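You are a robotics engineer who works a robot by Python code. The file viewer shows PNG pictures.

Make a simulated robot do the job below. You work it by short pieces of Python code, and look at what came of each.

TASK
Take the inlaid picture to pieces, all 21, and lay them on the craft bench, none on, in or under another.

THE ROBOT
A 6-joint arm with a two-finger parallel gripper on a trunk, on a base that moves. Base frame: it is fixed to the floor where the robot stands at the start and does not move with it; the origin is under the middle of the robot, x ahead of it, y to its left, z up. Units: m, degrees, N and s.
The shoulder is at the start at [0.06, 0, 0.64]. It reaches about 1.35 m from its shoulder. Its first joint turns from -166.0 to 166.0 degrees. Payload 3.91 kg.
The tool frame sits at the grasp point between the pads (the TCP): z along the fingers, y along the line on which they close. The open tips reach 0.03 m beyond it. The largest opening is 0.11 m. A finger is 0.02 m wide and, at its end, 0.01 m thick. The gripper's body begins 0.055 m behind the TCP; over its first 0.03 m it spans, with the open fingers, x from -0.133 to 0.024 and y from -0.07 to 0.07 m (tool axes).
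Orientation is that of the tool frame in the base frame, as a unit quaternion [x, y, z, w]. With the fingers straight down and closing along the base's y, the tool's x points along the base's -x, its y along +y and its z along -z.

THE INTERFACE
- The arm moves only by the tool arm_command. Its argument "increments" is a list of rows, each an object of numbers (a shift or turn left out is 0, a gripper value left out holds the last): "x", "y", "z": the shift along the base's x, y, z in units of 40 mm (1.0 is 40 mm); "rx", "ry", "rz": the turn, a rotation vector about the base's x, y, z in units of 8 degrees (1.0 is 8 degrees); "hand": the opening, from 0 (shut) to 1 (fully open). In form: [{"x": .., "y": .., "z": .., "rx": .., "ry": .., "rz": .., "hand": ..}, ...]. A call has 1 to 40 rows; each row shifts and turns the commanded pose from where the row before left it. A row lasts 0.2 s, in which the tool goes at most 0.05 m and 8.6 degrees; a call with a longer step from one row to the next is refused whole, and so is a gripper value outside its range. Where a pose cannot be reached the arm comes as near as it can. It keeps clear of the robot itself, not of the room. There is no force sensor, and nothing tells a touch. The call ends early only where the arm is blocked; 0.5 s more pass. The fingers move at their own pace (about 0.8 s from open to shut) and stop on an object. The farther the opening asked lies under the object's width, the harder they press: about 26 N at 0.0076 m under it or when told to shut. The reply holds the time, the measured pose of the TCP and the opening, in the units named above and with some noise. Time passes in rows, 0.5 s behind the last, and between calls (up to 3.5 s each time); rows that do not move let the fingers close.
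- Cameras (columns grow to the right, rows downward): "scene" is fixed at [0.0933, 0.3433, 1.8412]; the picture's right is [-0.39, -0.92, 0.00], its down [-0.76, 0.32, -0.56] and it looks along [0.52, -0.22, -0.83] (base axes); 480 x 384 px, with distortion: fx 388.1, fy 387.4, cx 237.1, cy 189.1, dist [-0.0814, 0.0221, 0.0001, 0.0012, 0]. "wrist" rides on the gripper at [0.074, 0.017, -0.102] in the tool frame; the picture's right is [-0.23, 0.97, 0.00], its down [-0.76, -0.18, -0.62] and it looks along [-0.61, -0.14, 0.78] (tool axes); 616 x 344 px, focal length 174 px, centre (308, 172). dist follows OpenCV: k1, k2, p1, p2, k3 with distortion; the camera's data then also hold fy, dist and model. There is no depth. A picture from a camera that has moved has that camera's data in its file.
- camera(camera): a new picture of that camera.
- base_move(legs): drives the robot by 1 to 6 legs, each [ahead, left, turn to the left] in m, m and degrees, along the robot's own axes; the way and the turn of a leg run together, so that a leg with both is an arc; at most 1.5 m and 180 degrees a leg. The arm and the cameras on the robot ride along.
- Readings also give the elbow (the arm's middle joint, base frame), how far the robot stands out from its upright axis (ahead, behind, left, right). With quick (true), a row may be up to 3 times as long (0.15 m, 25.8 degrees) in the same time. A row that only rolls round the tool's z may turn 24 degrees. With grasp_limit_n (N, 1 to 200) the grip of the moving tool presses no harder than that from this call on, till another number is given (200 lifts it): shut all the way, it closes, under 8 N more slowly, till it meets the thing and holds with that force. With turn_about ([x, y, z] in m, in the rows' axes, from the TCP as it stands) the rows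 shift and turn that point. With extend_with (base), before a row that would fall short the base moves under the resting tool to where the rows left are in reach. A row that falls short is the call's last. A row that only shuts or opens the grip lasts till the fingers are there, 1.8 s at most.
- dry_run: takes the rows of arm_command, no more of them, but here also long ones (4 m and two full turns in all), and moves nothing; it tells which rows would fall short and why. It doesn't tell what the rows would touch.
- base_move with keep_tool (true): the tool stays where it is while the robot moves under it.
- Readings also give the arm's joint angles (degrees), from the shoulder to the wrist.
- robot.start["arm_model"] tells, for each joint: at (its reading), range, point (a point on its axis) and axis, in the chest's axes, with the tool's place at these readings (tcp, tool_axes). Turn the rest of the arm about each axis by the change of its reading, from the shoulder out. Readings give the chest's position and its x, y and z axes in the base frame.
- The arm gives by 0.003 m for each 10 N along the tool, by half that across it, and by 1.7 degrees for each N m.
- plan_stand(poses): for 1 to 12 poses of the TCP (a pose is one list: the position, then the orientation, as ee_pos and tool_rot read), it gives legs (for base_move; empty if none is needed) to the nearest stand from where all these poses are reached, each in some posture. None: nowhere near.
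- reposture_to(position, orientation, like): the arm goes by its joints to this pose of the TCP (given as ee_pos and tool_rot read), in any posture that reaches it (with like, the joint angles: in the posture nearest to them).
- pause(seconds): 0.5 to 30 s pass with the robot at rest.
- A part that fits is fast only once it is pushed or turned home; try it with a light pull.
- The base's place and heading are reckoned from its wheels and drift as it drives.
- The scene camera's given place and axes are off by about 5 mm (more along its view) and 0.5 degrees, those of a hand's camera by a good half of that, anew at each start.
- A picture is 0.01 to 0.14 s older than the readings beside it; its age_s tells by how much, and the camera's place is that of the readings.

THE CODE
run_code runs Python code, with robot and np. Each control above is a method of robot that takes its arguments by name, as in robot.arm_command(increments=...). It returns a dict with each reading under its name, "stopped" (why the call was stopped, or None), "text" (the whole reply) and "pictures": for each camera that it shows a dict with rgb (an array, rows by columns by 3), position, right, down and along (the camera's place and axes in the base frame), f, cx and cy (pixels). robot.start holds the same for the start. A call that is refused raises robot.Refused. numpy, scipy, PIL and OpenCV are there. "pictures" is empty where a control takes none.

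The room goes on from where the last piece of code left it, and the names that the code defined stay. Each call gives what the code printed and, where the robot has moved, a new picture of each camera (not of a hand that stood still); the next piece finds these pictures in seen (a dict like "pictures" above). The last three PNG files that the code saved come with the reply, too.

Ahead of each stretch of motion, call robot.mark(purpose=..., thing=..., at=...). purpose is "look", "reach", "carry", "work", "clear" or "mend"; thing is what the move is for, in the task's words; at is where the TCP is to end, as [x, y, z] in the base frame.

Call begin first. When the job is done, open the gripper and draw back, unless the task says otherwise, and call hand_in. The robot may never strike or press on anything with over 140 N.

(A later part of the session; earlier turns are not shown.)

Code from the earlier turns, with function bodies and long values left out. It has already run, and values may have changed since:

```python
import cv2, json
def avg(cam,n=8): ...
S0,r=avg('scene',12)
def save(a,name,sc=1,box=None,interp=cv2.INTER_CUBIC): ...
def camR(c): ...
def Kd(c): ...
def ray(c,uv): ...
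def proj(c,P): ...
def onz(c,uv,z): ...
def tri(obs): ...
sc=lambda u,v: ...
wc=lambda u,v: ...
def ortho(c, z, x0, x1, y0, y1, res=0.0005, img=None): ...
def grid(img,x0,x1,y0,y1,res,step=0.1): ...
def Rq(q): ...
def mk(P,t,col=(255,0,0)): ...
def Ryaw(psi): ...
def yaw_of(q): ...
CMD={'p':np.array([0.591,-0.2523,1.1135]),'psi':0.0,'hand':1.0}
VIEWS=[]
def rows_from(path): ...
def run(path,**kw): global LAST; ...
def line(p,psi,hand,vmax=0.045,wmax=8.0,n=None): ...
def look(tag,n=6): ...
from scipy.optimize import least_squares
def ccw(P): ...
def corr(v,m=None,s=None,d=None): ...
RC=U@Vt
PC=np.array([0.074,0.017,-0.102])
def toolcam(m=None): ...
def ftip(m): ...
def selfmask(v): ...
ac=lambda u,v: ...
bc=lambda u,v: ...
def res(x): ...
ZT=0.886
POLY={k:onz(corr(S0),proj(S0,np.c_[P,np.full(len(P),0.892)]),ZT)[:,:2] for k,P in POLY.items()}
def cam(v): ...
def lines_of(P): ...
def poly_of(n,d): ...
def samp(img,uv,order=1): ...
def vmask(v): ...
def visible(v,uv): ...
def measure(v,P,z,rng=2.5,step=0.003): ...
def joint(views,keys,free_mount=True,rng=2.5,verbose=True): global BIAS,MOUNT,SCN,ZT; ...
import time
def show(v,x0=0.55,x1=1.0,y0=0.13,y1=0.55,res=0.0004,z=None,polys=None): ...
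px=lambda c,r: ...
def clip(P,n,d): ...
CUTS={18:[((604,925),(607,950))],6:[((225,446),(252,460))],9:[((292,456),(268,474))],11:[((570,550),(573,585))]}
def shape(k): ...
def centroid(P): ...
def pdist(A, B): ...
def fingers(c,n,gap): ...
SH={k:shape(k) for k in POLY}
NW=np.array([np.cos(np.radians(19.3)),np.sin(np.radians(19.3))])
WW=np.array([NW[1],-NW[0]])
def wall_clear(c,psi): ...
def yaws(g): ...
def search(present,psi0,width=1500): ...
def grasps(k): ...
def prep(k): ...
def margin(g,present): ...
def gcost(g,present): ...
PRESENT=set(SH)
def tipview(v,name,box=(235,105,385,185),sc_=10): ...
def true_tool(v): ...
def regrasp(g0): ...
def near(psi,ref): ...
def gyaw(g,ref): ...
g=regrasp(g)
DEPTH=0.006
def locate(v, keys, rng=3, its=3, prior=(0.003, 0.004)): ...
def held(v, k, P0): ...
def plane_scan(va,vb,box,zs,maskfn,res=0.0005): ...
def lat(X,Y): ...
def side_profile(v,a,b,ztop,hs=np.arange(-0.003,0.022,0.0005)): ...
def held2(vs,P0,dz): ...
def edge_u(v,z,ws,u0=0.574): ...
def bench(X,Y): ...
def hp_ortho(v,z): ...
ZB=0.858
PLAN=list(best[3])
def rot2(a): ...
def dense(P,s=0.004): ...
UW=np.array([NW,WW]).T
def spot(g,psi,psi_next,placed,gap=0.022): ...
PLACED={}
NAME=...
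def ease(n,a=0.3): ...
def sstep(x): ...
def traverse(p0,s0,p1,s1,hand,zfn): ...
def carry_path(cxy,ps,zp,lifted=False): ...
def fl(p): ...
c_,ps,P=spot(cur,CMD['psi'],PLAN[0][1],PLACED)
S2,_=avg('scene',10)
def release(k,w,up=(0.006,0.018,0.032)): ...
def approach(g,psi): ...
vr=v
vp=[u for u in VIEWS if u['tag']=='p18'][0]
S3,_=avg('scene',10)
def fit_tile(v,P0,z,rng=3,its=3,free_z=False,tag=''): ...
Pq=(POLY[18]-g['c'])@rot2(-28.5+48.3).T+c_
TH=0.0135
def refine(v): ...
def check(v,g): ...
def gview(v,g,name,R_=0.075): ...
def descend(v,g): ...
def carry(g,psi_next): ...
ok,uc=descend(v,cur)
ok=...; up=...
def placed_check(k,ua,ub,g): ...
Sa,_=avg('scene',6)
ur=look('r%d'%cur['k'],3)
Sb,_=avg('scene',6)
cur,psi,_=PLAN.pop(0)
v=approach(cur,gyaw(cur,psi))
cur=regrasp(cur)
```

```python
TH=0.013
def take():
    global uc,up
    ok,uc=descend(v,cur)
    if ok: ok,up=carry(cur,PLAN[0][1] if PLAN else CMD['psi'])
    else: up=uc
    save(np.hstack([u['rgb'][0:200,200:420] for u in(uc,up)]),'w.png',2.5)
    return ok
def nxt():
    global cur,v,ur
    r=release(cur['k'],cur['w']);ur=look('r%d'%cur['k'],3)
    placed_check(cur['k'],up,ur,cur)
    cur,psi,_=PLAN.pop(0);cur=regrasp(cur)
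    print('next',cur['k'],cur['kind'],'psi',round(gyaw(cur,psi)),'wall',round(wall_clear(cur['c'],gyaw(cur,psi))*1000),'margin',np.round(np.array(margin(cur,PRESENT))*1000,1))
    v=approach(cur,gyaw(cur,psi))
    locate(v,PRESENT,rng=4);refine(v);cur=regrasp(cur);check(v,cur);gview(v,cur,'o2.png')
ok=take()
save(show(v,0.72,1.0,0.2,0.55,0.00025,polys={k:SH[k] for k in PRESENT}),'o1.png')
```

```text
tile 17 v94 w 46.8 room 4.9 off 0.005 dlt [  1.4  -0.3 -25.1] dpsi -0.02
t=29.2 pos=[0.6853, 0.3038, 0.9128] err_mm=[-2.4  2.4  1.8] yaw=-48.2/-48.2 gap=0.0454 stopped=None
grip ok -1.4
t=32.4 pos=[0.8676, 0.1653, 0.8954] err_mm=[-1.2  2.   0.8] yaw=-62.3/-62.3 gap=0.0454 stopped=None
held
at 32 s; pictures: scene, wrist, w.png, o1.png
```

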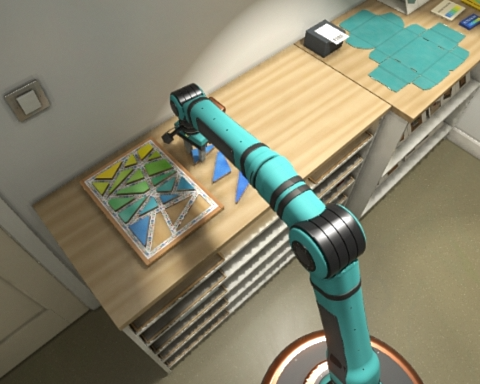

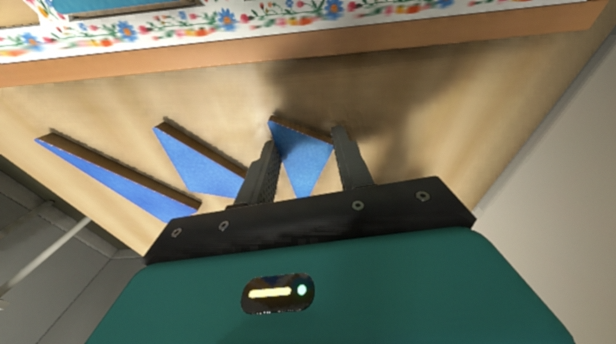

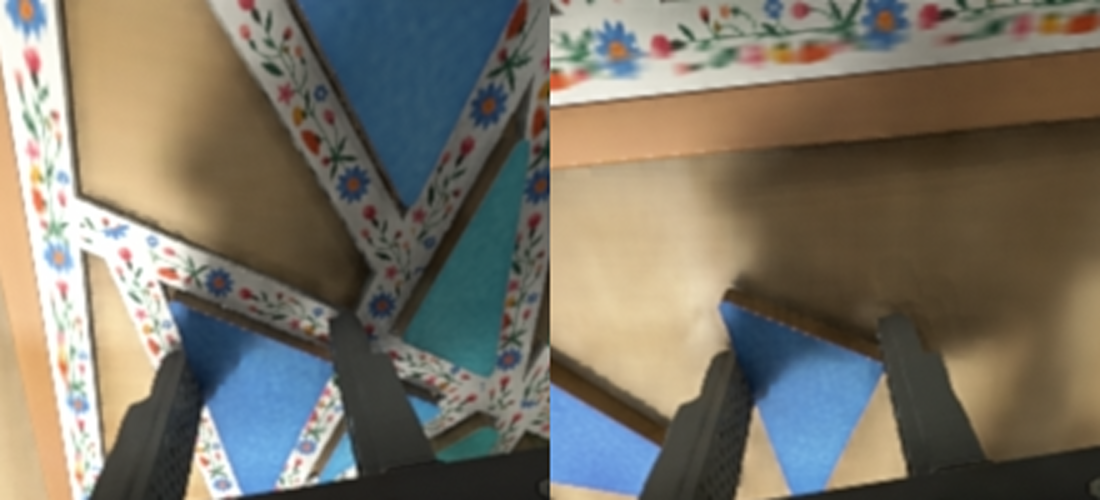

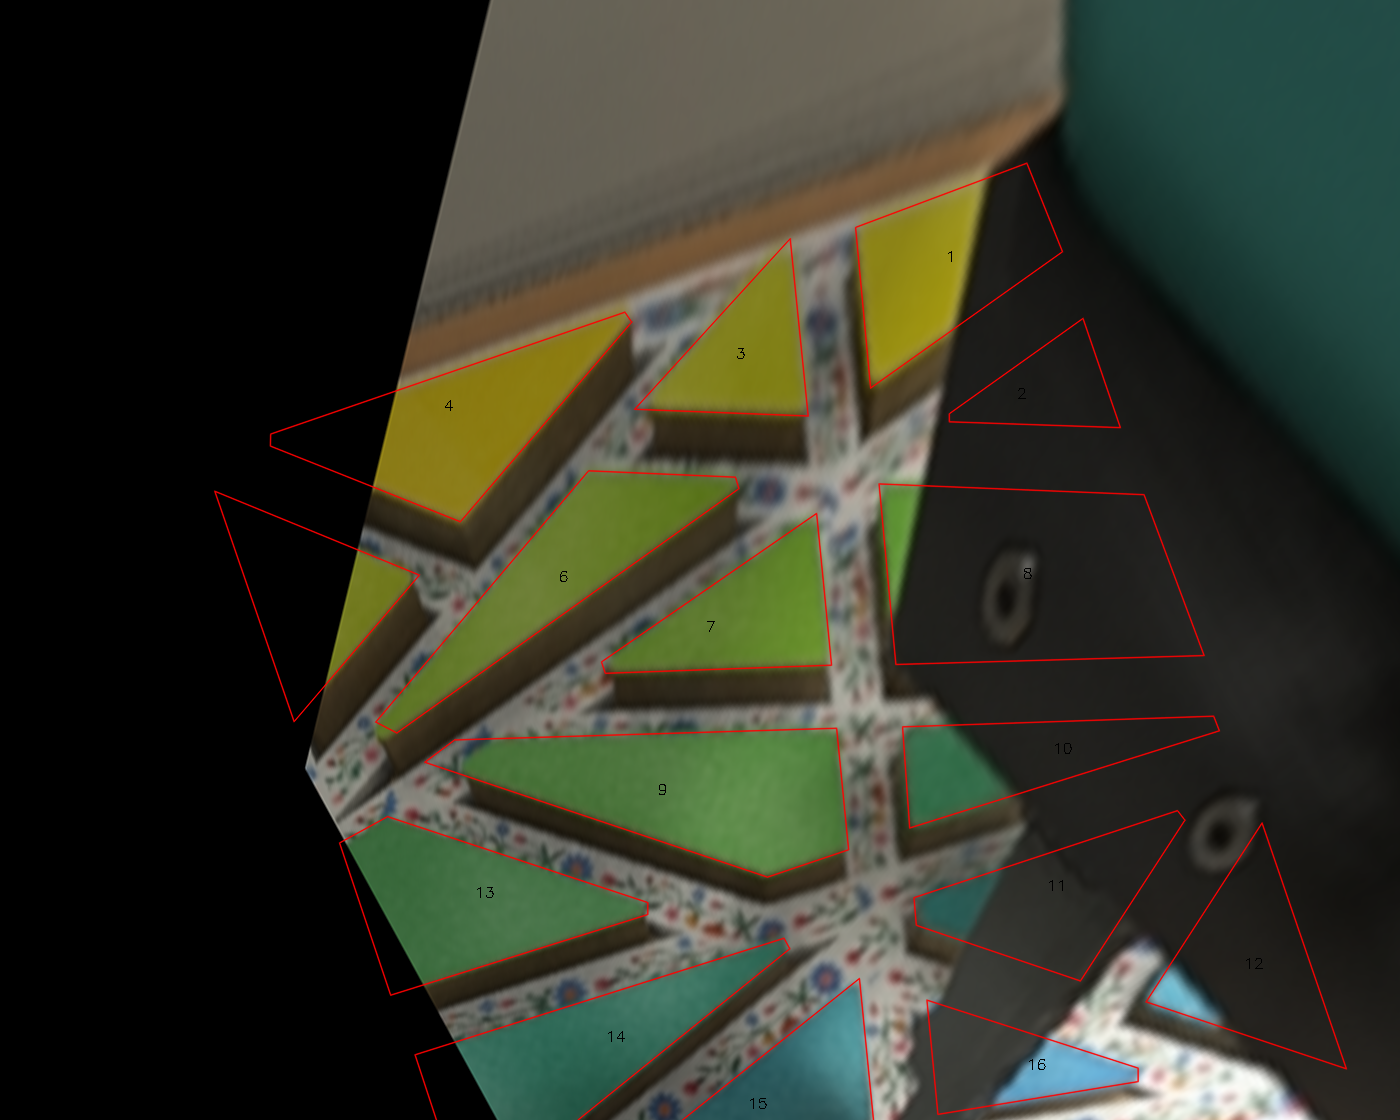

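```python
CUTS[6]=[((225,454),(252,469))]
for j in POLY: SH[j]=shape(j)
c=cam(up)
for uv in[(471,215),(540,133),(612,46)]: print('bench back edge',np.round(onz(c,uv,ZB)[0,:2]@UW,4))
for k in(18,20):
    o=fit_tile(up,PLACED[k],ZB+0.0135,rng=4);P=o[2];n,d=lines_of(P);i=np.argmax((n@c['position'][:2]-d)*(np.linalg.norm(np.roll(P,-1,0)-P,axis=1)>0.05))
    hs,pr=side_profile(up,P[i],P[(i+1)%len(P)],ZB+0.0135,np.arange(-0.002,0.02,0.001));print(k,np.round(o[0]*[1000,1000,57.3,1000],1),np.round(pr[:,0]))
GR={k:prep(k) for k in PRESENT}
best=search(list(PRESENT),CMD['psi']);print(best[0]);PLAN=list(best[3])
for g_,p_,m_ in PLAN: print(g_['k'],g_['kind'],'w',round(g_['w']*1000,1),'psi',round(p_),'m',round(m_,1),'arm',round(g_['arm']*1000),'off',round(g_['off']*1000,1),'wall',round(wall_clear(g_['c'],p_)*1000))
save(up['rgb'],'w2.png',2.5)
```

```text
bench back edge [1.0768 0.2582]
bench back edge [1.0795 0.1432]
bench back edge [1.0802 0.0812]
18 [ 1.3 -0.5 -0.4  0. ] [101. 115. 124. 106.  88.  85.  84.  81.  77.  73.  69.  64.  57.  58.
  75.  93. 112. 143. 175. 191. 198. 203.]
20 [ 1.6 -0.  -0.   0. ] [110. 115. 111.  94.  79.  76.  76.  75.  74.  72.  70.  66.  62.  63.
  68.  74.  79.  84.  92. 109. 133. 157.]
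27.90450188387219
6 v128 w 25.5 psi -54 m 2.6 arm -26 off -5.0 wall 13
4 v109 w 36.2 psi -71 m 4.0 arm -6 off 0 wall 20
9 v143 w 36.7 psi -88 m 2.7 arm 20 off 0 wall 120
5 v60 w 45.8 psi -112 m 6.0 arm 8 off 0 wall 17
13 v91 w 42.1 psi -108 m 5.5 arm -15 off -5.0 wall 91
7 v86 w 33.3 psi -55 m 5.8 arm 8 off -2.5 wall 54
14 v89 w 38.3 psi -51 m 3.8 arm 25 off -2.5 wall 137
19 v80 w 56.2 psi -23 m 6.0 arm -8 off 0 wall 158
8 v94 w 73.0 psi 20 m 5.6 arm 9 off 0 wall 43
16 v86 w 26.3 psi 72 m 3.2 arm -13 off 0 wall 141
10 v88 w 24.7 psi 107 m 3.3 arm 27 off 0 wall 131
11 v104 w 32.8 psi 108 m 4.0 arm 0 off 0 wall 179
1 v105 w 34.9 psi 125 m 3.3 arm 14 off 0 wall 14
2 v69 w 27.7 psi 126 m 6.0 arm 9 off 0 wall 53
3 v82 w 33.2 psi 138 m 6.0 arm -1 off 0 wall 24
15 v94 w 30.8 psi 129 m 6.0 arm 12 off 0 wall 196
12 v76 w 41.9 psi 19 m 6.0 arm 0 off 0 wall 145
at 32 s; pictures: w2.png
```

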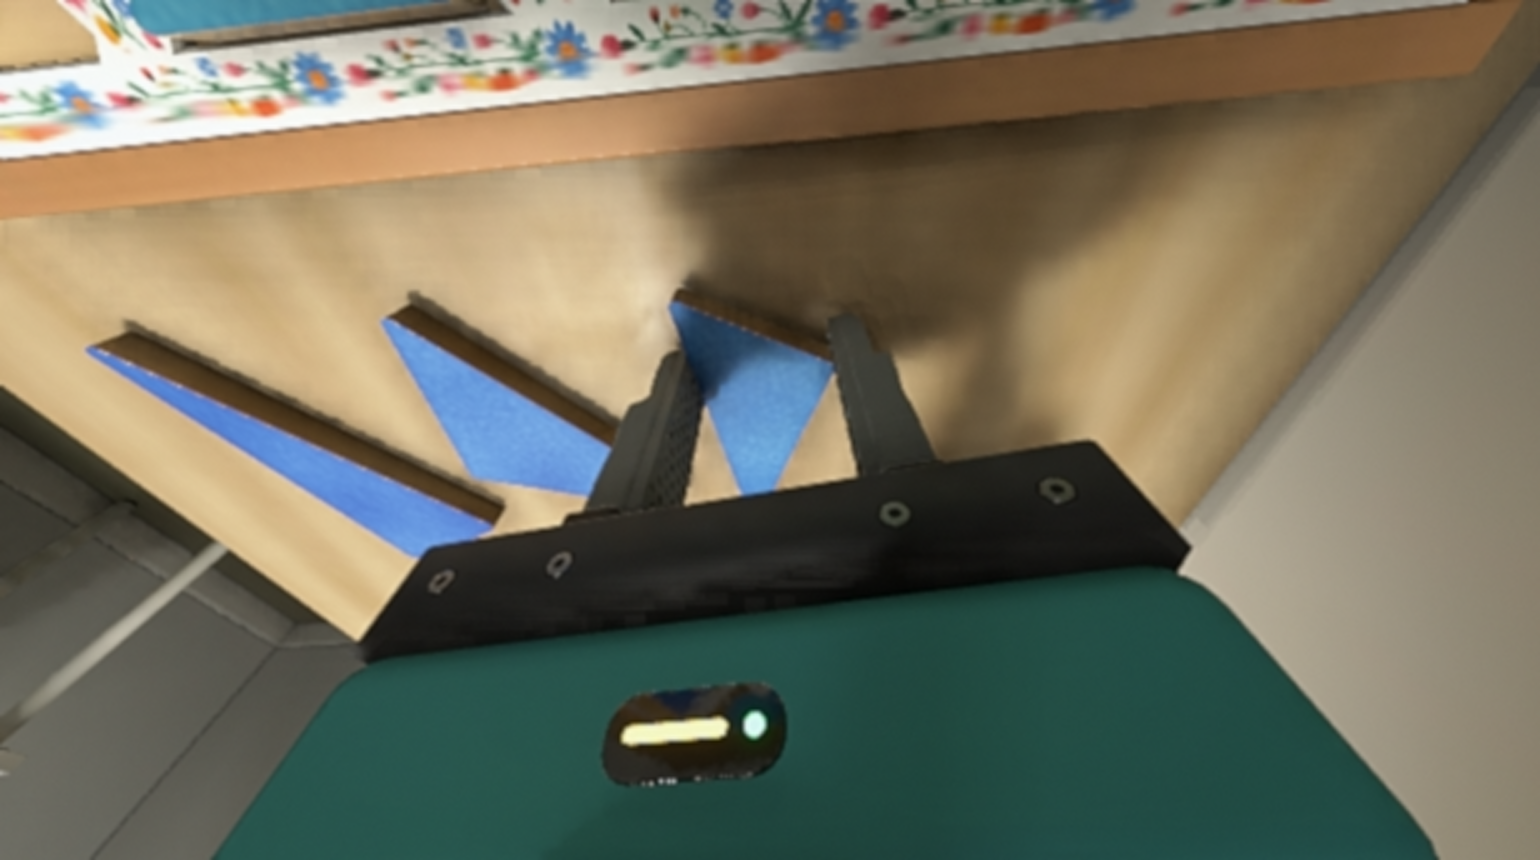

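```python
TH=0.0125
order=[(6,-54),(4,-71),(9,-88),(5,-112),(13,-108),(16,-108),(11,-72),(7,-55),(14,-51),(15,-51),(19,-23),(12,19),(8,20),(10,107),(1,125),(2,126),(3,138)]
S=set(PRESENT);PLAN=[]
for k,p_ in order:
    L=[g_ for g_ in GR[k] if abs(gyaw(g_,p_)-p_)<4]
    g_=min(L,key=lambda g:gcost(g,S)[0]);PLAN.append((g_,gyaw(g_,p_),gcost(g_,S)[1]));S.remove(k)
for g_,p_,m_ in PLAN: print(g_['k'],g_['kind'],'w',round(g_['w']*1000,1),'psi',round(p_),'m',round(m_,1),'arm',round(g_['arm']*1000),'off',round(g_['off']*1000,1),'wall',round(wall_clear(g_['c'],p_)*1000))
def regrasp(g0):
    k=g0['k']
    for j in POLY: SH[j]=shape(j)
    G=[g for g in prep(k) if g['n']@g0['n']>0.99 and g['kind'][0]==g0['kind'][0]]
    return min(G,key=lambda g:gcost(g,PRESENT)[0]+np.linalg.norm(g['c']-g0['c'])*100)
if min(m_ for _,_,m_ in PLAN)>2.4: nxt()
```

```text
6 v128 w 25.5 psi -54 m 2.6 arm -26 off -5.0 wall 13
4 v109 w 36.2 psi -71 m 4.0 arm -6 off 0 wall 20
9 v143 w 36.7 psi -88 m 2.7 arm 20 off 0 wall 120
5 v60 w 45.8 psi -112 m 6.0 arm 8 off 0 wall 17
13 v91 w 42.1 psi -108 m 5.5 arm -15 off -5.0 wall 91
16 v86 w 26.3 psi -108 m 3.2 arm -13 off 0 wall 174
11 v104 w 32.8 psi -72 m 3.1 arm 0 off 0 wall 181
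7 v86 w 33.3 psi -55 m 5.8 arm 8 off -2.5 wall 54
14 v89 w 38.3 psi -51 m 3.8 arm 25 off -2.5 wall 137
15 v94 w 30.8 psi -51 m 6.0 arm 12 off 0 wall 160
19 v80 w 56.2 psi -23 m 6.0 arm -8 off 0 wall 158
12 v76 w 41.9 psi 19 m 6.0 arm 0 off 0 wall 145
8 v94 w 73.0 psi 20 m 5.6 arm 9 off 0 wall 43
10 v88 w 24.7 psi 107 m 6.0 arm 27 off 0 wall 131
1 v105 w 34.9 psi 125 m 3.3 arm 14 off 0 wall 14
2 v69 w 27.7 psi 126 m 6.0 arm 9 off 0 wall 53
3 v82 w 33.2 psi 138 m 6.0 arm -1 off 0 wall 24
t=33.9 pos=[0.8672, 0.1645, 0.9265] err_mm=[-1.6  1.2 -0.1] yaw=-62.3/-62.3 gap=0.0576 stopped=None
placed 17 [[1.8, 0.2, -0.2], [2.4, 2.5, -0.2]]
next 6 v128 psi -54 wall 13 margin [2.6 2.6]
t=36.4 pos=[0.8763, 0.3918, 0.9364] err_mm=[-0.9  0.6  0.3] yaw=-54.7/-54.5 gap=0.0305 stopped=None
located n 570 cost 92.6 d [-1.5  -1.5   0.67  0.38 -0.11  0.11]
n [961, 352, 443, 847, 536, 193, 560, 569] cost 299.9 ZT 0.8873 +- 1.2 bias [0.09 0.05] mount [-2.   2.4 -0.6] +- [0.5 0.4 1.1] [-0.02 -0.15 -0.1 ] scene [-6.6 -0.9 -2.4] [ 0.44  0.16 -0.1 ]
  tile 6 ([-0.2, 0.4, 0.0], [26, 10, 27])
  tile 3 ([-0.4, 0.4, 0.9], [4, 0, 6])
  tile 4 ([-0.0, 0.1, 0.1], [10, 25, 17])
  tile 7 ([0.0, 0.6, 0.4], [0, 7, 12])
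at 36 s; pictures: scene, wrist, o2.png
```

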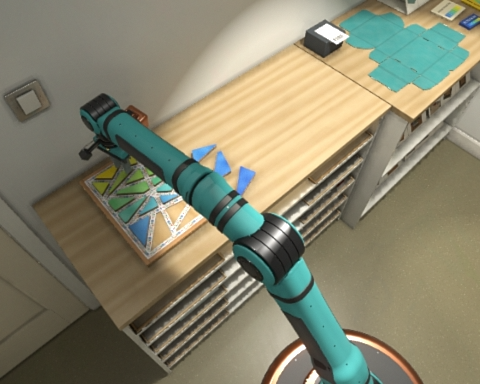

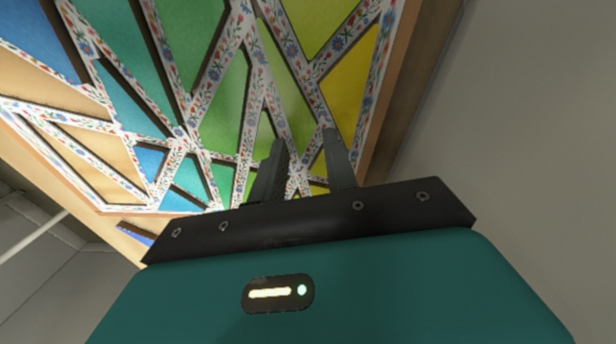

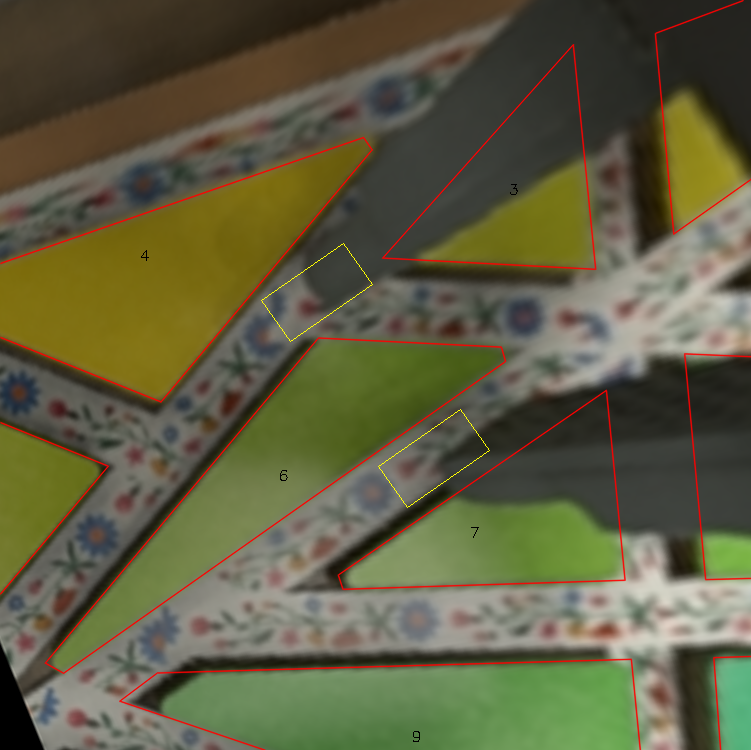

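```python
def V(t): return [u for u in VIEWS if u['tag']==t][-1]
def rel_pose(ua,ub,keys):
    # pose of ub against ua from the flowered ground and resting tiles
    X,Y=np.meshgrid(np.arange(0.62,1.0,0.001),np.arange(0.15,0.4,0.001),indexing='ij');P=np.stack([X,Y],-1)
    M=(P@WW<0.048)&(P@WW>0.0)&(P@NW>0.675)&(P@NW<1.01)
    for k in POLY:
        n,d=lines_of(SH[k]);M&=(P@n.T-d).max(-1)>0.006
    Q=np.c_[X[M],Y[M],np.full(M.sum(),0.8805)]
    ub.setdefault('d',np.zeros(6))
    a=proj(cam(ua),Q);ok=visible(ua,a)&visible(ub,proj(cam(ub),Q));Q=Q[ok]
    nrm=lambda c:c/(c.sum(1)[:,None]+1)
    ia=cv2.GaussianBlur(ua['rgb'],(0,0),1.5);ib=cv2.GaussianBlur(ub['rgb'],(0,0),1.2)
    A=nrm(samp(ia,a[ok]))
    T=[]
    for k in keys:
        P_=fit_tile(ua,PLACED[k],ZB+0.013,rng=4)[2];e=measure(ub,P_,ZB+0.013,4);n,d=lines_of(P_);i=e[:,0].astype(int);T.append((e,n[i],d[i]))
    def res(d):
        c=corr(ub,d=d);r=[((nrm(samp(ib,proj(c,Q)))-A)/0.03*0.3).ravel(),d[:3]/0.002,d[3:]/0.004]
        for e,n,dd in T: r.append(((onz(c,e[:,1:3],ZB+0.013)[:,:2]*n).sum(1)-dd)*e[:,3]/0.4)
        return np.concatenate(r)
    f=least_squares(res,np.zeros(6),x_scale=0.001,diff_step=None,loss='soft_l1');ub['d']=f.x;print(len(Q),np.round(f.x*[1000,1000,1000,57.3,57.3,57.3],2))
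for k,keys in((17,[18,20]),(20,[18])):
    rel_pose(V('p%d'%k),V('r%d'%k),keys);placed_check(k,V('p%d'%k),V('r%d'%k),None)
for u in VIEWS:
    Rt=camR(u)@RC.T
    print(u['tag'],'camTCP-cmd',np.round((u['position']-Rt@PC-u['cmd']['p'])*1000,1),'ee-cmd',np.round((u['ee']-u['cmd']['p'])*1000,1),'true-cmd',np.round((true_tool(u)[0]+[0,0,.03]-u['cmd']['p'])*1000,1))
```

```text
298 [-1.29 -1.01  1.49  0.12 -0.14  0.15]
placed 17 [[1.6, 0.2, -0.2], [1.8, 1.2, -0.1]]
979 [-0.85 -0.36 -0.59  0.01 -0.19 -0.07]
placed 20 [[1.2, 0.3, 0.3], [0.8, 0.7, 0.4]]
start camTCP-cmd [ 0.3 -0.3 -0. ] ee-cmd [0. 0. 0.] true-cmd [-0.  -0.7 -0.7]
a camTCP-cmd [-2.3 -0.1 -0.9] ee-cmd [-1.4  1.6  0.9] true-cmd [-1.8  1.4 -0.7]
b camTCP-cmd [-2.   0.1  2.7] ee-cmd [-2.3  1.5  1.8] true-cmd [-2.9 -0.4  2. ]
h18 camTCP-cmd [-3.   0.5 -0.6] ee-cmd [-1.9  1.6  0.5] true-cmd [-2.   1.4 -0.3]
d18 camTCP-cmd [-2.1 -0.5 -0. ] ee-cmd [-2.3  0.4  1.5] true-cmd [-2.2 -0.2  1.1]
c18 camTCP-cmd [-2.3 -0.6  1.4] ee-cmd [-3.3  0.7  3.1] true-cmd [-2.5  0.3  1.4]
l18 camTCP-cmd [-1.2  0.6  1.9] ee-cmd [-3.2  2.2  1.9] true-cmd [-1.9  1.3  1.4]
p18 camTCP-cmd [-0.3 -1.   2.6] ee-cmd [-1.3  0.4  3.1] true-cmd [-0.2 -0.9  2.6]
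r18 camTCP-cmd [-2.9  0.6  1.8] ee-cmd [-0.8  0.2  1.6] true-cmd [-2.8  0.6  1.8]
h20 camTCP-cmd [-1.9 -0.3 -0.2] ee-cmd [-1.6 -0.3  1.5] true-cmd [-1.2 -0.3  0.4]
c20 camTCP-cmd [-1.9 -1.2  0.3] ee-cmd [-2.6  0.6  0.5] true-cmd [-1.9 -1.   0.3]
p20 camTCP-cmd [-1.8  0.6  1.1] ee-cmd [-1.9  1.1  0.8] true-cmd [-1.7  0.9  1.1]
r20 camTCP-cmd [-1.7  0.4  0.3] ee-cmd [-2.3  0.4 -0.1] true-cmd [-2.1  0.4 -0.2]
h17 camTCP-cmd [-3.3  1.   0.3] ee-cmd [-3.3  1.7  0.9] true-cmd [-3.4  1.1  0.4]
c17 camTCP-cmd [-2.2  0.1  1.1] ee-cmd [-2.4  2.4  1.8] true-cmd [-2.   0.2  1.1]
p17 camTCP-cmd [-0.9  0.5  1.9] ee-cmd [-1.2  2.   0.8] true-cmd [-0.7  0.7  1.9]
r17 camTCP-cmd [-0.1  1.5 -0.3] ee-cmd [-1.6  1.2 -0.1] true-cmd [-0.8  0.9  1. ]
h6 camTCP-cmd [-1.2  0.7 -0.5] ee-cmd [-0.9  0.6  0.3] true-cmd [-1.5  0.8 -0.4]
at 36 s; pictures: none, as the robot has not moved
```

```python
TH=0.012;OFF=np.array([-0.002,0.0005,0.0005])
ok=take()
```

```text
tile 6 v127 w 25.4 room 2.4 off -0.005 dlt [ -0.7   0.4 -24.5] dpsi -0.06
t=38.0 pos=[0.8753, 0.3927, 0.9139] err_mm=[-1.2  1.1  2.2] yaw=-54.7/-54.5 gap=0.0239 stopped=None
grip ok -1.5
t=41.7 pos=[0.9552, 0.1305, 0.8962] err_mm=[-1.2  0.2  1.8] yaw=-62.9/-62.8 gap=0.0239 stopped=None
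held
at 42 s; pictures: scene, wrist, w.png
```

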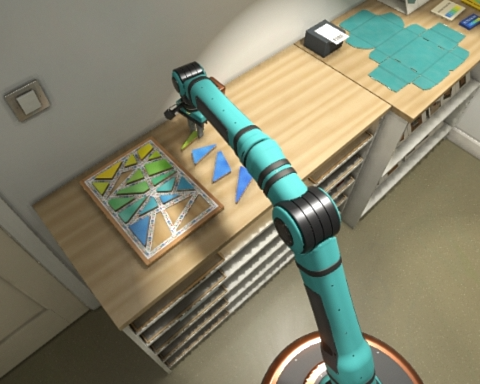

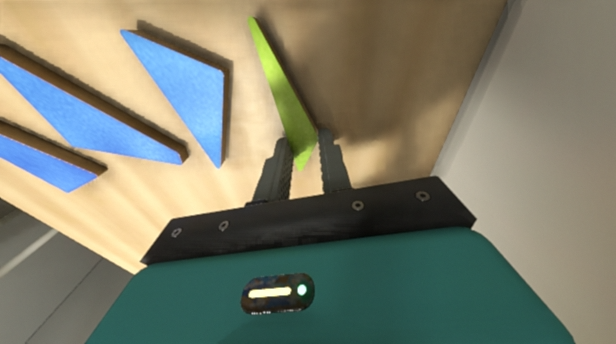

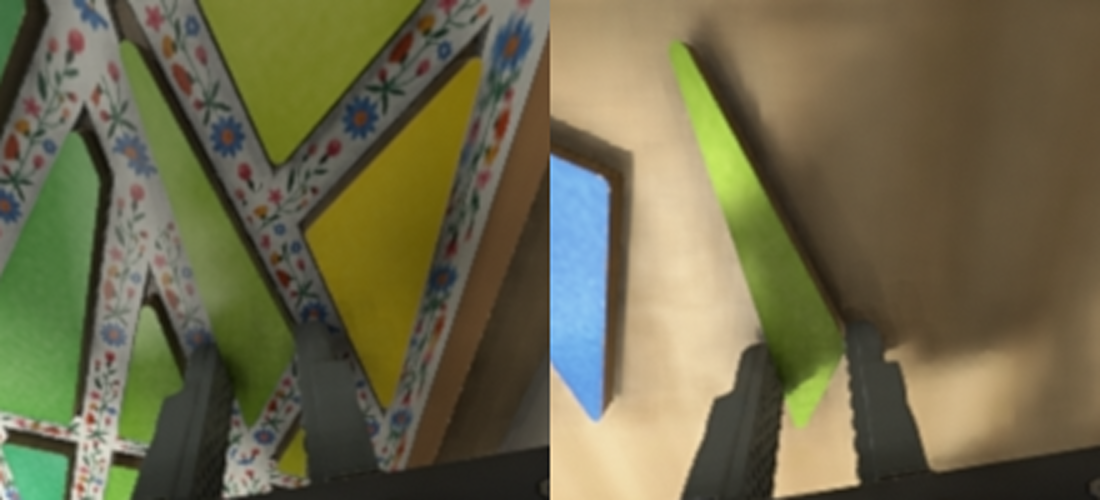

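```python
_run=run
def run(path,**kw):
    wc_=min(wall_clear(np.array(p[:2])+OFF[:2],s) for p,s,h in path)
    assert wc_>0.008,('wall',wc_)
    return _run(path,**kw)
nxt()
```

```text
t=43.2 pos=[0.9545, 0.133, 0.9296] err_mm=[-1.9  2.7  3.2] yaw=-62.9/-62.8 gap=0.0369 stopped=None
placed 6 [[1.9, -0.7, 0.2], [1.3, -0.1, 0.5]]
next 4 v108 psi -71 wall 19 margin [4.2 4.2]
t=45.7 pos=[0.8876, 0.4423, 0.9378] err_mm=[-1.5  1.5  1. ] yaw=-71.0/-70.9 gap=0.0447 stopped=None
located n 409 cost 53.4 d [-1.26 -0.4   0.45  0.01 -0.11 -0.08]
n [961, 351, 442, 845, 538, 194, 561, 575, 409] cost 340.4 ZT 0.8871 +- 1.1 bias [0.1  0.05] mount [-2.   2.4 -0.5] +- [0.5 0.4 1.1] [-0.03 -0.16 -0.08] scene [-7.5 -1.8 -3.2] [ 0.49  0.09 -0.09]
  tile 4 ([-0.3, 0.4, -0.5], [21, 11, 17])
  tile 5 ([0.1, 0.0, 0.1], [13, 16, 18])
at 46 s; pictures: scene, wrist, o2.png
```

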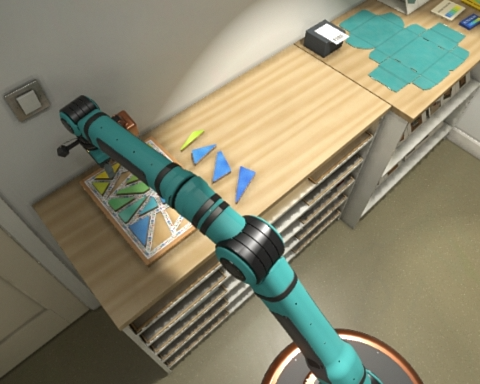

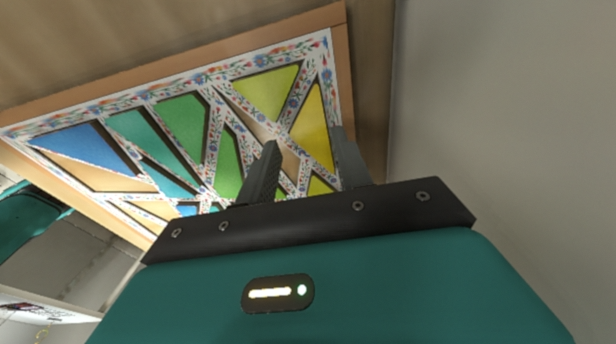

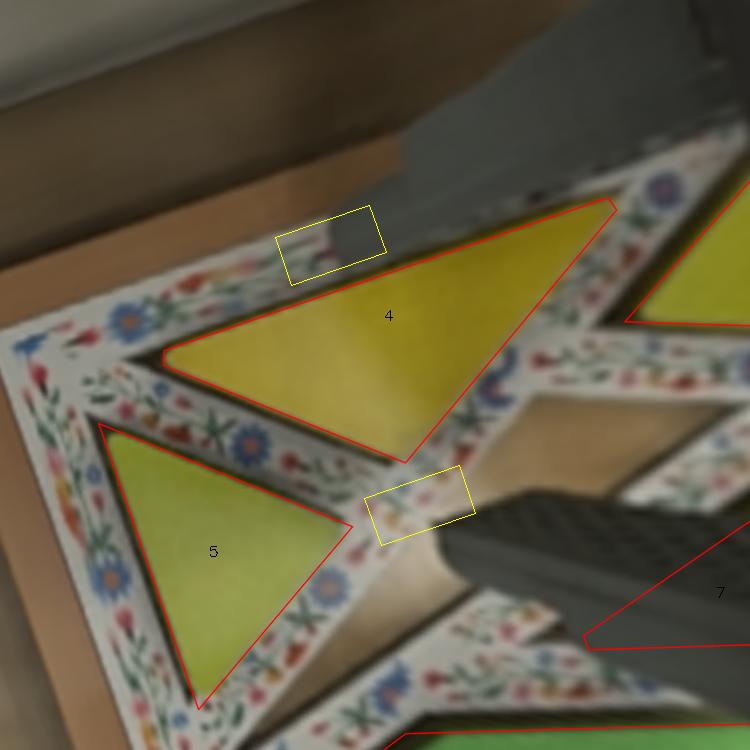

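```python
ok=take()
```

```text
tile 4 v108 w 37.0 room 4.1 off 0 dlt [  1.    0.9 -26.8] dpsi 0.02
t=47.4 pos=[0.8885, 0.443, 0.9117] err_mm=[-1.5  1.3  1.7] yaw=-71.0/-70.8 gap=0.0354 stopped=None
grip ok -1.6
t=52.4 pos=[0.9155, 0.0721, 0.8947] err_mm=[-2.6  1.8  1.8] yaw=-74.3/-74.3 gap=0.0354 stopped=None
held
at 52 s; pictures: scene, wrist, w.png
```

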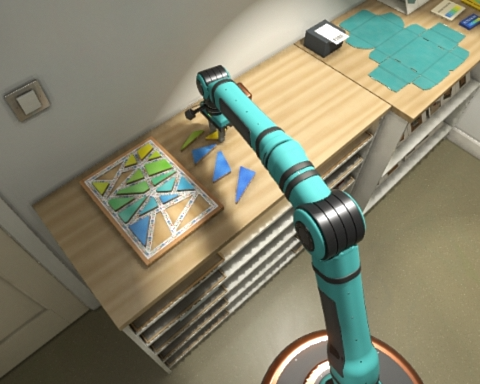

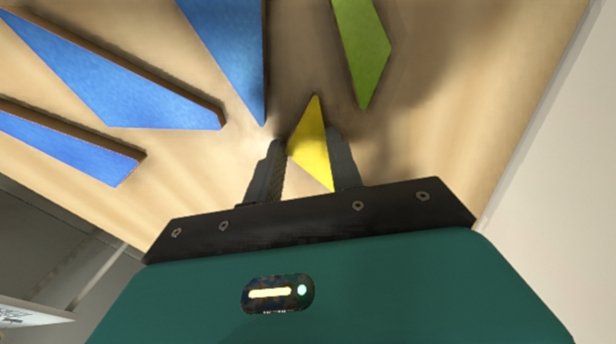

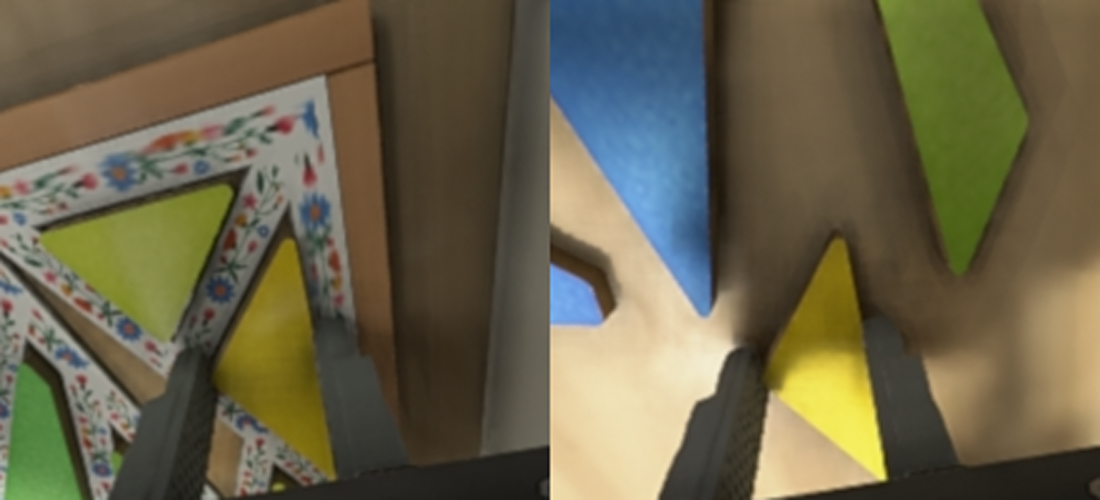

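```python
t0=time.time(); nxt(); print(time.time()-t0)
```

```text
t=54.0 pos=[0.9168, 0.0721, 0.926] err_mm=[-1.3  1.8  1.1] yaw=-74.3/-74.3 gap=0.0473 stopped=None
placed 4 [[-0.3, 0.3, 0.1], [-0.7, -0.5, -0.1]]
next 9 v143 psi -88 wall 120 margin [2.7 2.7]
t=56.4 pos=[0.8014, 0.3598, 0.9385] err_mm=[-0.3  1.3  1.9] yaw=-88.5/-88.4 gap=0.0413 stopped=None
located n 467 cost 61.9 d [-1.47  0.17  0.36  0.06 -0.04  0.03]
n [958, 351, 441, 845, 537, 194, 558, 572, 406, 466] cost 375.7 ZT 0.8868 +- 1.1 bias [0.1  0.05] mount [-2.3  2.2 -0.3] +- [0.4 0.4 1.1] [-0.03 -0.15 -0.07] scene [-7.2 -2.1 -3.7] [ 0.5   0.09 -0.1 ]
  tile 9 ([-0.1, 0.3, 0.0], [6, 10, 21, 29])
  tile 7 ([-0.0, 0.1, 0.2], [3, 20, 11])
  tile 14 ([0.1, -0.0, 0.1], [28, 27, 12])
27.143001079559326
at 56 s; pictures: scene, wrist, o2.png
```

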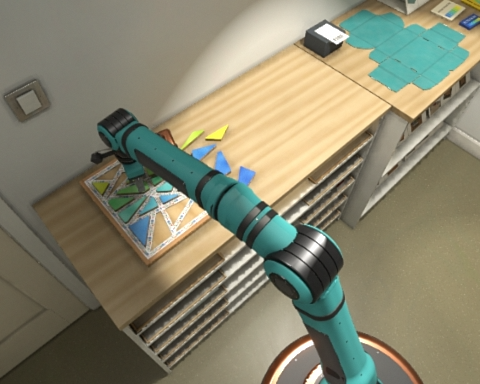

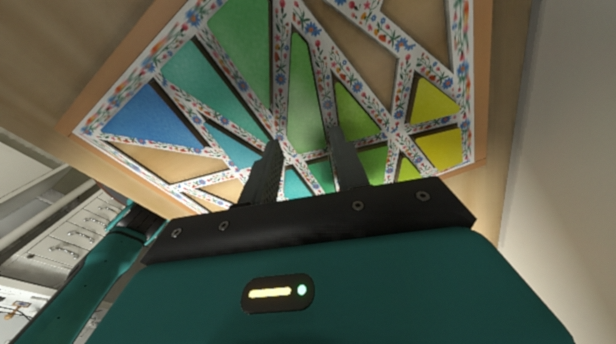

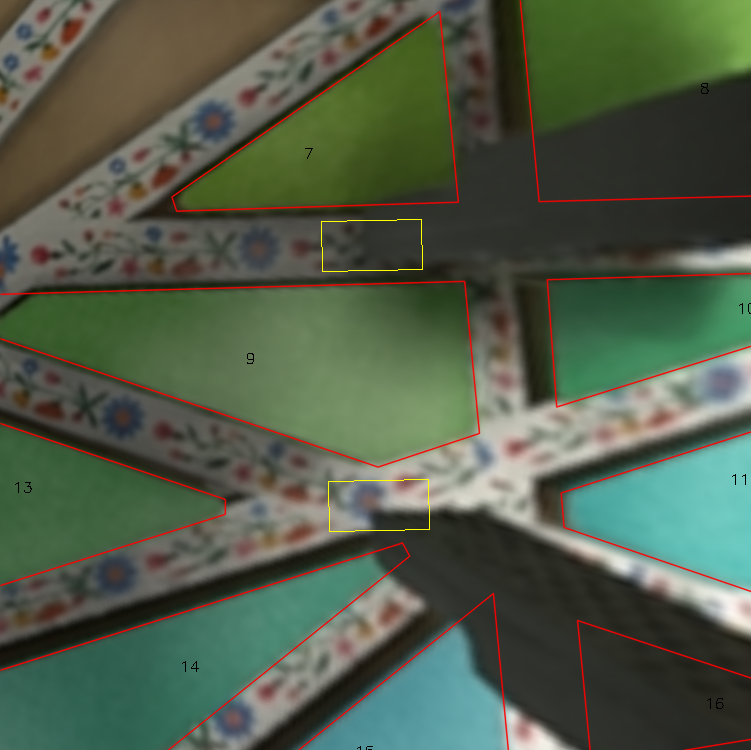

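```python
ok=take()
```

```text
tile 9 v143 w 36.6 room 2.6 off 0 dlt [ -1.4  -2.  -27.4] dpsi 0.18
t=58.1 pos=[0.8001, 0.358, 0.9111] err_mm=[-0.2  1.6  1.9] yaw=-88.1/-88.2 gap=0.0349 stopped=None
grip ok -1.7
t=62.4 pos=[0.7816, -0.0165, 0.893] err_mm=[-2.5  2.6  0.6] yaw=-100.0/-100.2 gap=0.0349 stopped=None
held
at 62 s; pictures: scene, wrist, w.png
```

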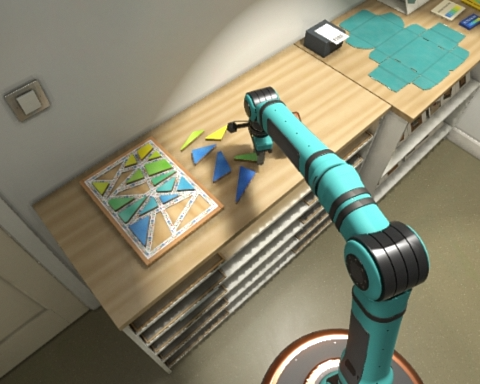

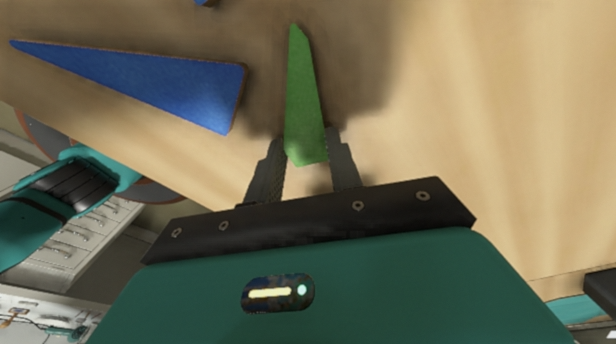

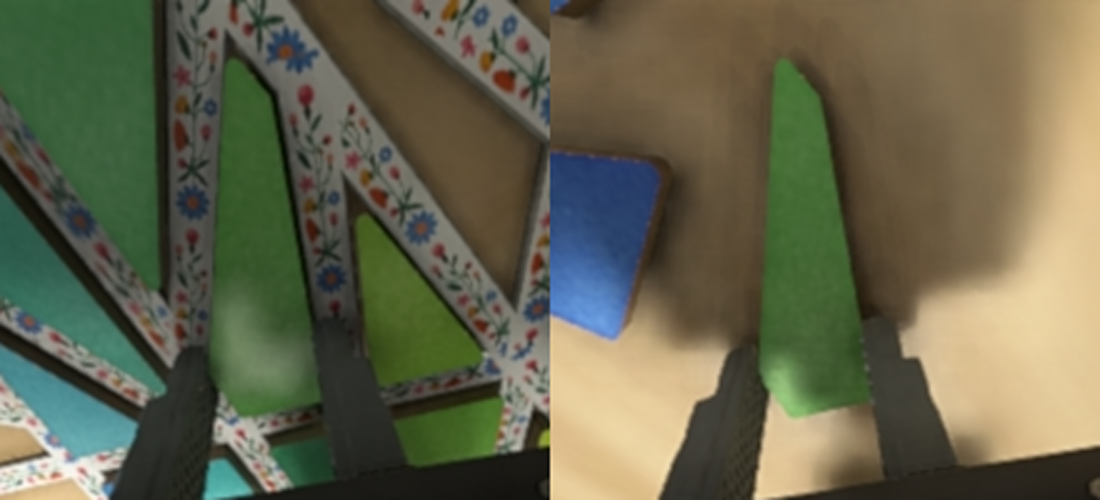

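```python
c=cam(S0)
for uv in[(5,96),(36,80),(50,104),(22,121)]:
    r_=ray(c,uv)[0];t=(1.078-c['position'][:2]@NW)/(r_[:2]@NW);P=c['position']+t*r_;print('switch w,z',round(P[:2]@WW,3),round(P[2],3))
def run(path,**kw):
    wc_=min(wall_clear(np.array(p[:2])+OFF[:2],s) for p,s,h in path)
    assert wc_>0.008,('wall',wc_)
    t=robot.dry_run(increments=rows_from(path))['text'];assert 'every row' in t,t
    return _run(path,**kw)
nxt()
```

```text
switch w,z -0.248 1.224
switch w,z -0.166 1.224
switch w,z -0.163 1.142
switch w,z -0.246 1.137
t=64.0 pos=[0.7819, -0.0177, 0.9272] err_mm=[-2.2  1.4  2.8] yaw=-100.0/-100.2 gap=0.0482 stopped=None
placed 9 [[-0.9, 1.1, -0.0], [0.5, 3.4, -0.2]]
next 5 v59 psi -112 wall 16 margin [6. 6.]
t=67.5 pos=[0.8434, 0.4689, 0.9385] err_mm=[-0.6  1.4  2.2] yaw=-111.9/-112.1 gap=0.057 stopped=None
located n 71 cost 3.1 d [ 0.73  0.43  0.3  -0.01  0.05 -0.14]
n [960, 348, 441, 845, 537, 193, 560, 574, 409, 466, 71] cost 385.1 ZT 0.8869 +- 1.1 bias [0.1  0.05] mount [-2.2  2.2 -0.3] +- [0.4 0.4 1.1] [-0.02 -0.15 -0.07] scene [-7.1 -2.1 -3.7] [ 0.49  0.09 -0.1 ]
  tile 5 ([-0.0, -0.0, 0.1], [13, 16, 18])
at 68 s; pictures: scene, wrist, o2.png
```

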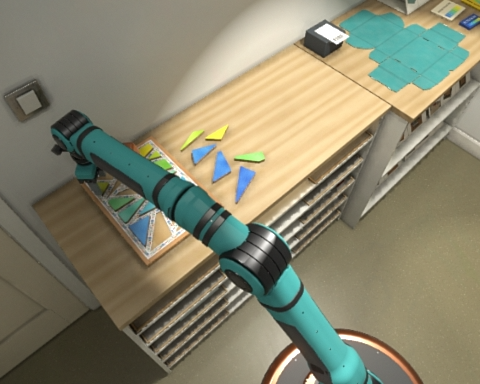

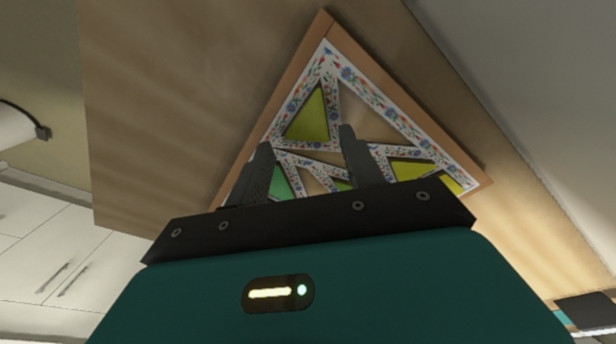

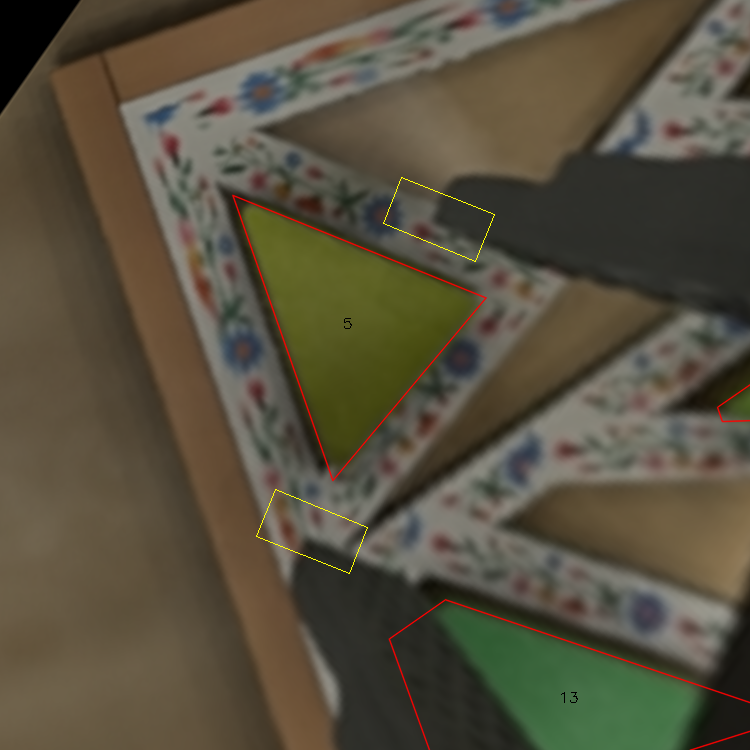

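```python
def blunt(g):
    if g['kind'][0]=='v' and not g.get('bl'):
        cut=max(0,0.002*(80-float(g['kind'][1:]))/21);g['w']-=cut;g['c']=g['c']+g['n']*cut/2;g['bl']=True
blunt(cur);ok=take()
```

```text
tile 5 v59 w 43.4 room 7.0 off 0 dlt [ -1.2  -0.5 -26.4] dpsi -0.11
t=69.6 pos=[0.8426, 0.4695, 0.9116] err_mm=[-0.3  2.5  1.7] yaw=-112.4/-112.2 gap=0.0416 stopped=None
grip ok -1.8
t=74.2 pos=[0.8562, 0.0122, 0.8932] err_mm=[-2.1  1.   0.2] yaw=-110.2/-110.3 gap=0.0416 stopped=None
held
at 74 s; pictures: scene, wrist, w.png
```

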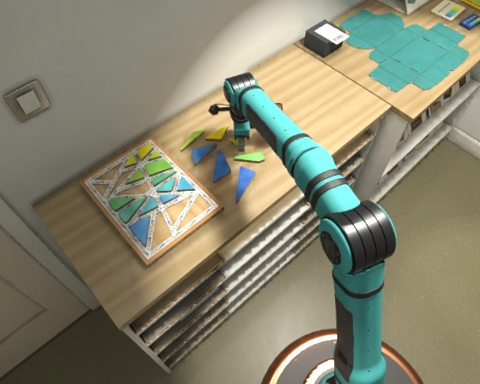

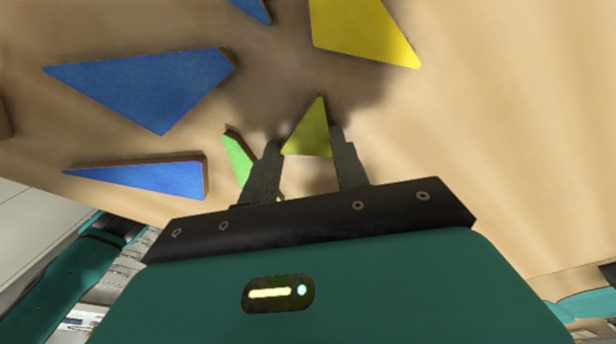

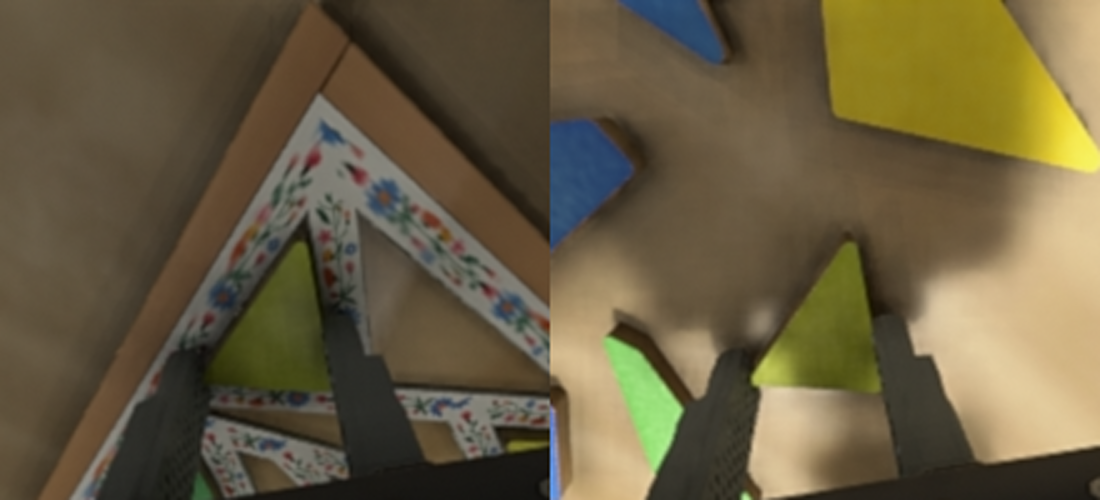

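```python
def refine(v):
    hs=[u for u in VIEWS if u['tag'][0]=='h']
    vs=[S0]+[u for u in VIEWS if u['tag'] in('start','a','b')]+hs
    joint(vs,list(POLY),rng=2.2)
    for j in POLY: SH[j]=shape(j)
def cycle():
    nxt()
    o=fit_tile(v,POLY[cur['k']],ZT,rng=2.5)
    assert o is not None and np.linalg.norm(o[0][:2])<0.0012 and o[1].sum()>=14,'outline does not fit'
    blunt(cur)
    return take()
ok=cycle()
```

```text
t=75.7 pos=[0.8578, 0.0148, 0.9253] err_mm=[-0.5  3.6  0.3] yaw=-110.2/-110.3 gap=0.0545 stopped=None
placed 5 [[-0.5, 1.1, 0.1], [-0.3, -0.5, 0.3]]
next 13 v92 psi -109 wall 90 margin [4.9 5. ]
t=79.1 pos=[0.7755, 0.4515, 0.9383] err_mm=[-0.1  2.2  1.9] yaw=-109.0/-108.6 gap=0.0516 stopped=None
located n 197 cost 13.7 d [ 0.27  0.69 -0.66 -0.06 -0.13  0.12]
n [959, 348, 441, 844, 537, 193, 558, 573, 408, 466, 71, 197] cost 395.4 ZT 0.887 +- 1.1 bias [0.1  0.05] mount [-2.1  2.  -0.4] +- [0.4 0.4 1.1] [-0.04 -0.15 -0.09] scene [-7.2 -2.3 -3.5] [ 0.5   0.1  -0.09]
  tile 13 ([-0.0, 0.1, -0.0], [21, 14, 4, 12])
  tile 14 ([0.6, -1.3, 0.2], [9, 19, 0])
tile 13 v92 w 41.8 room 5.0 off -0.005 dlt [ -1.7  -0.6 -26.5] dpsi 0.27
t=81.2 pos=[0.7724, 0.4512, 0.9123] err_mm=[-1.5  2.5  2.4] yaw=-108.2/-108.4 gap=0.04 stopped=None
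grip ok -1.8
t=85.7 pos=[0.6663, 0.0228, 0.8956] err_mm=[-2.1  1.9  2.8] yaw=-108.2/-108.1 gap=0.04 stopped=None
held
at 86 s; pictures: scene, wrist, o2.png, w.png
```

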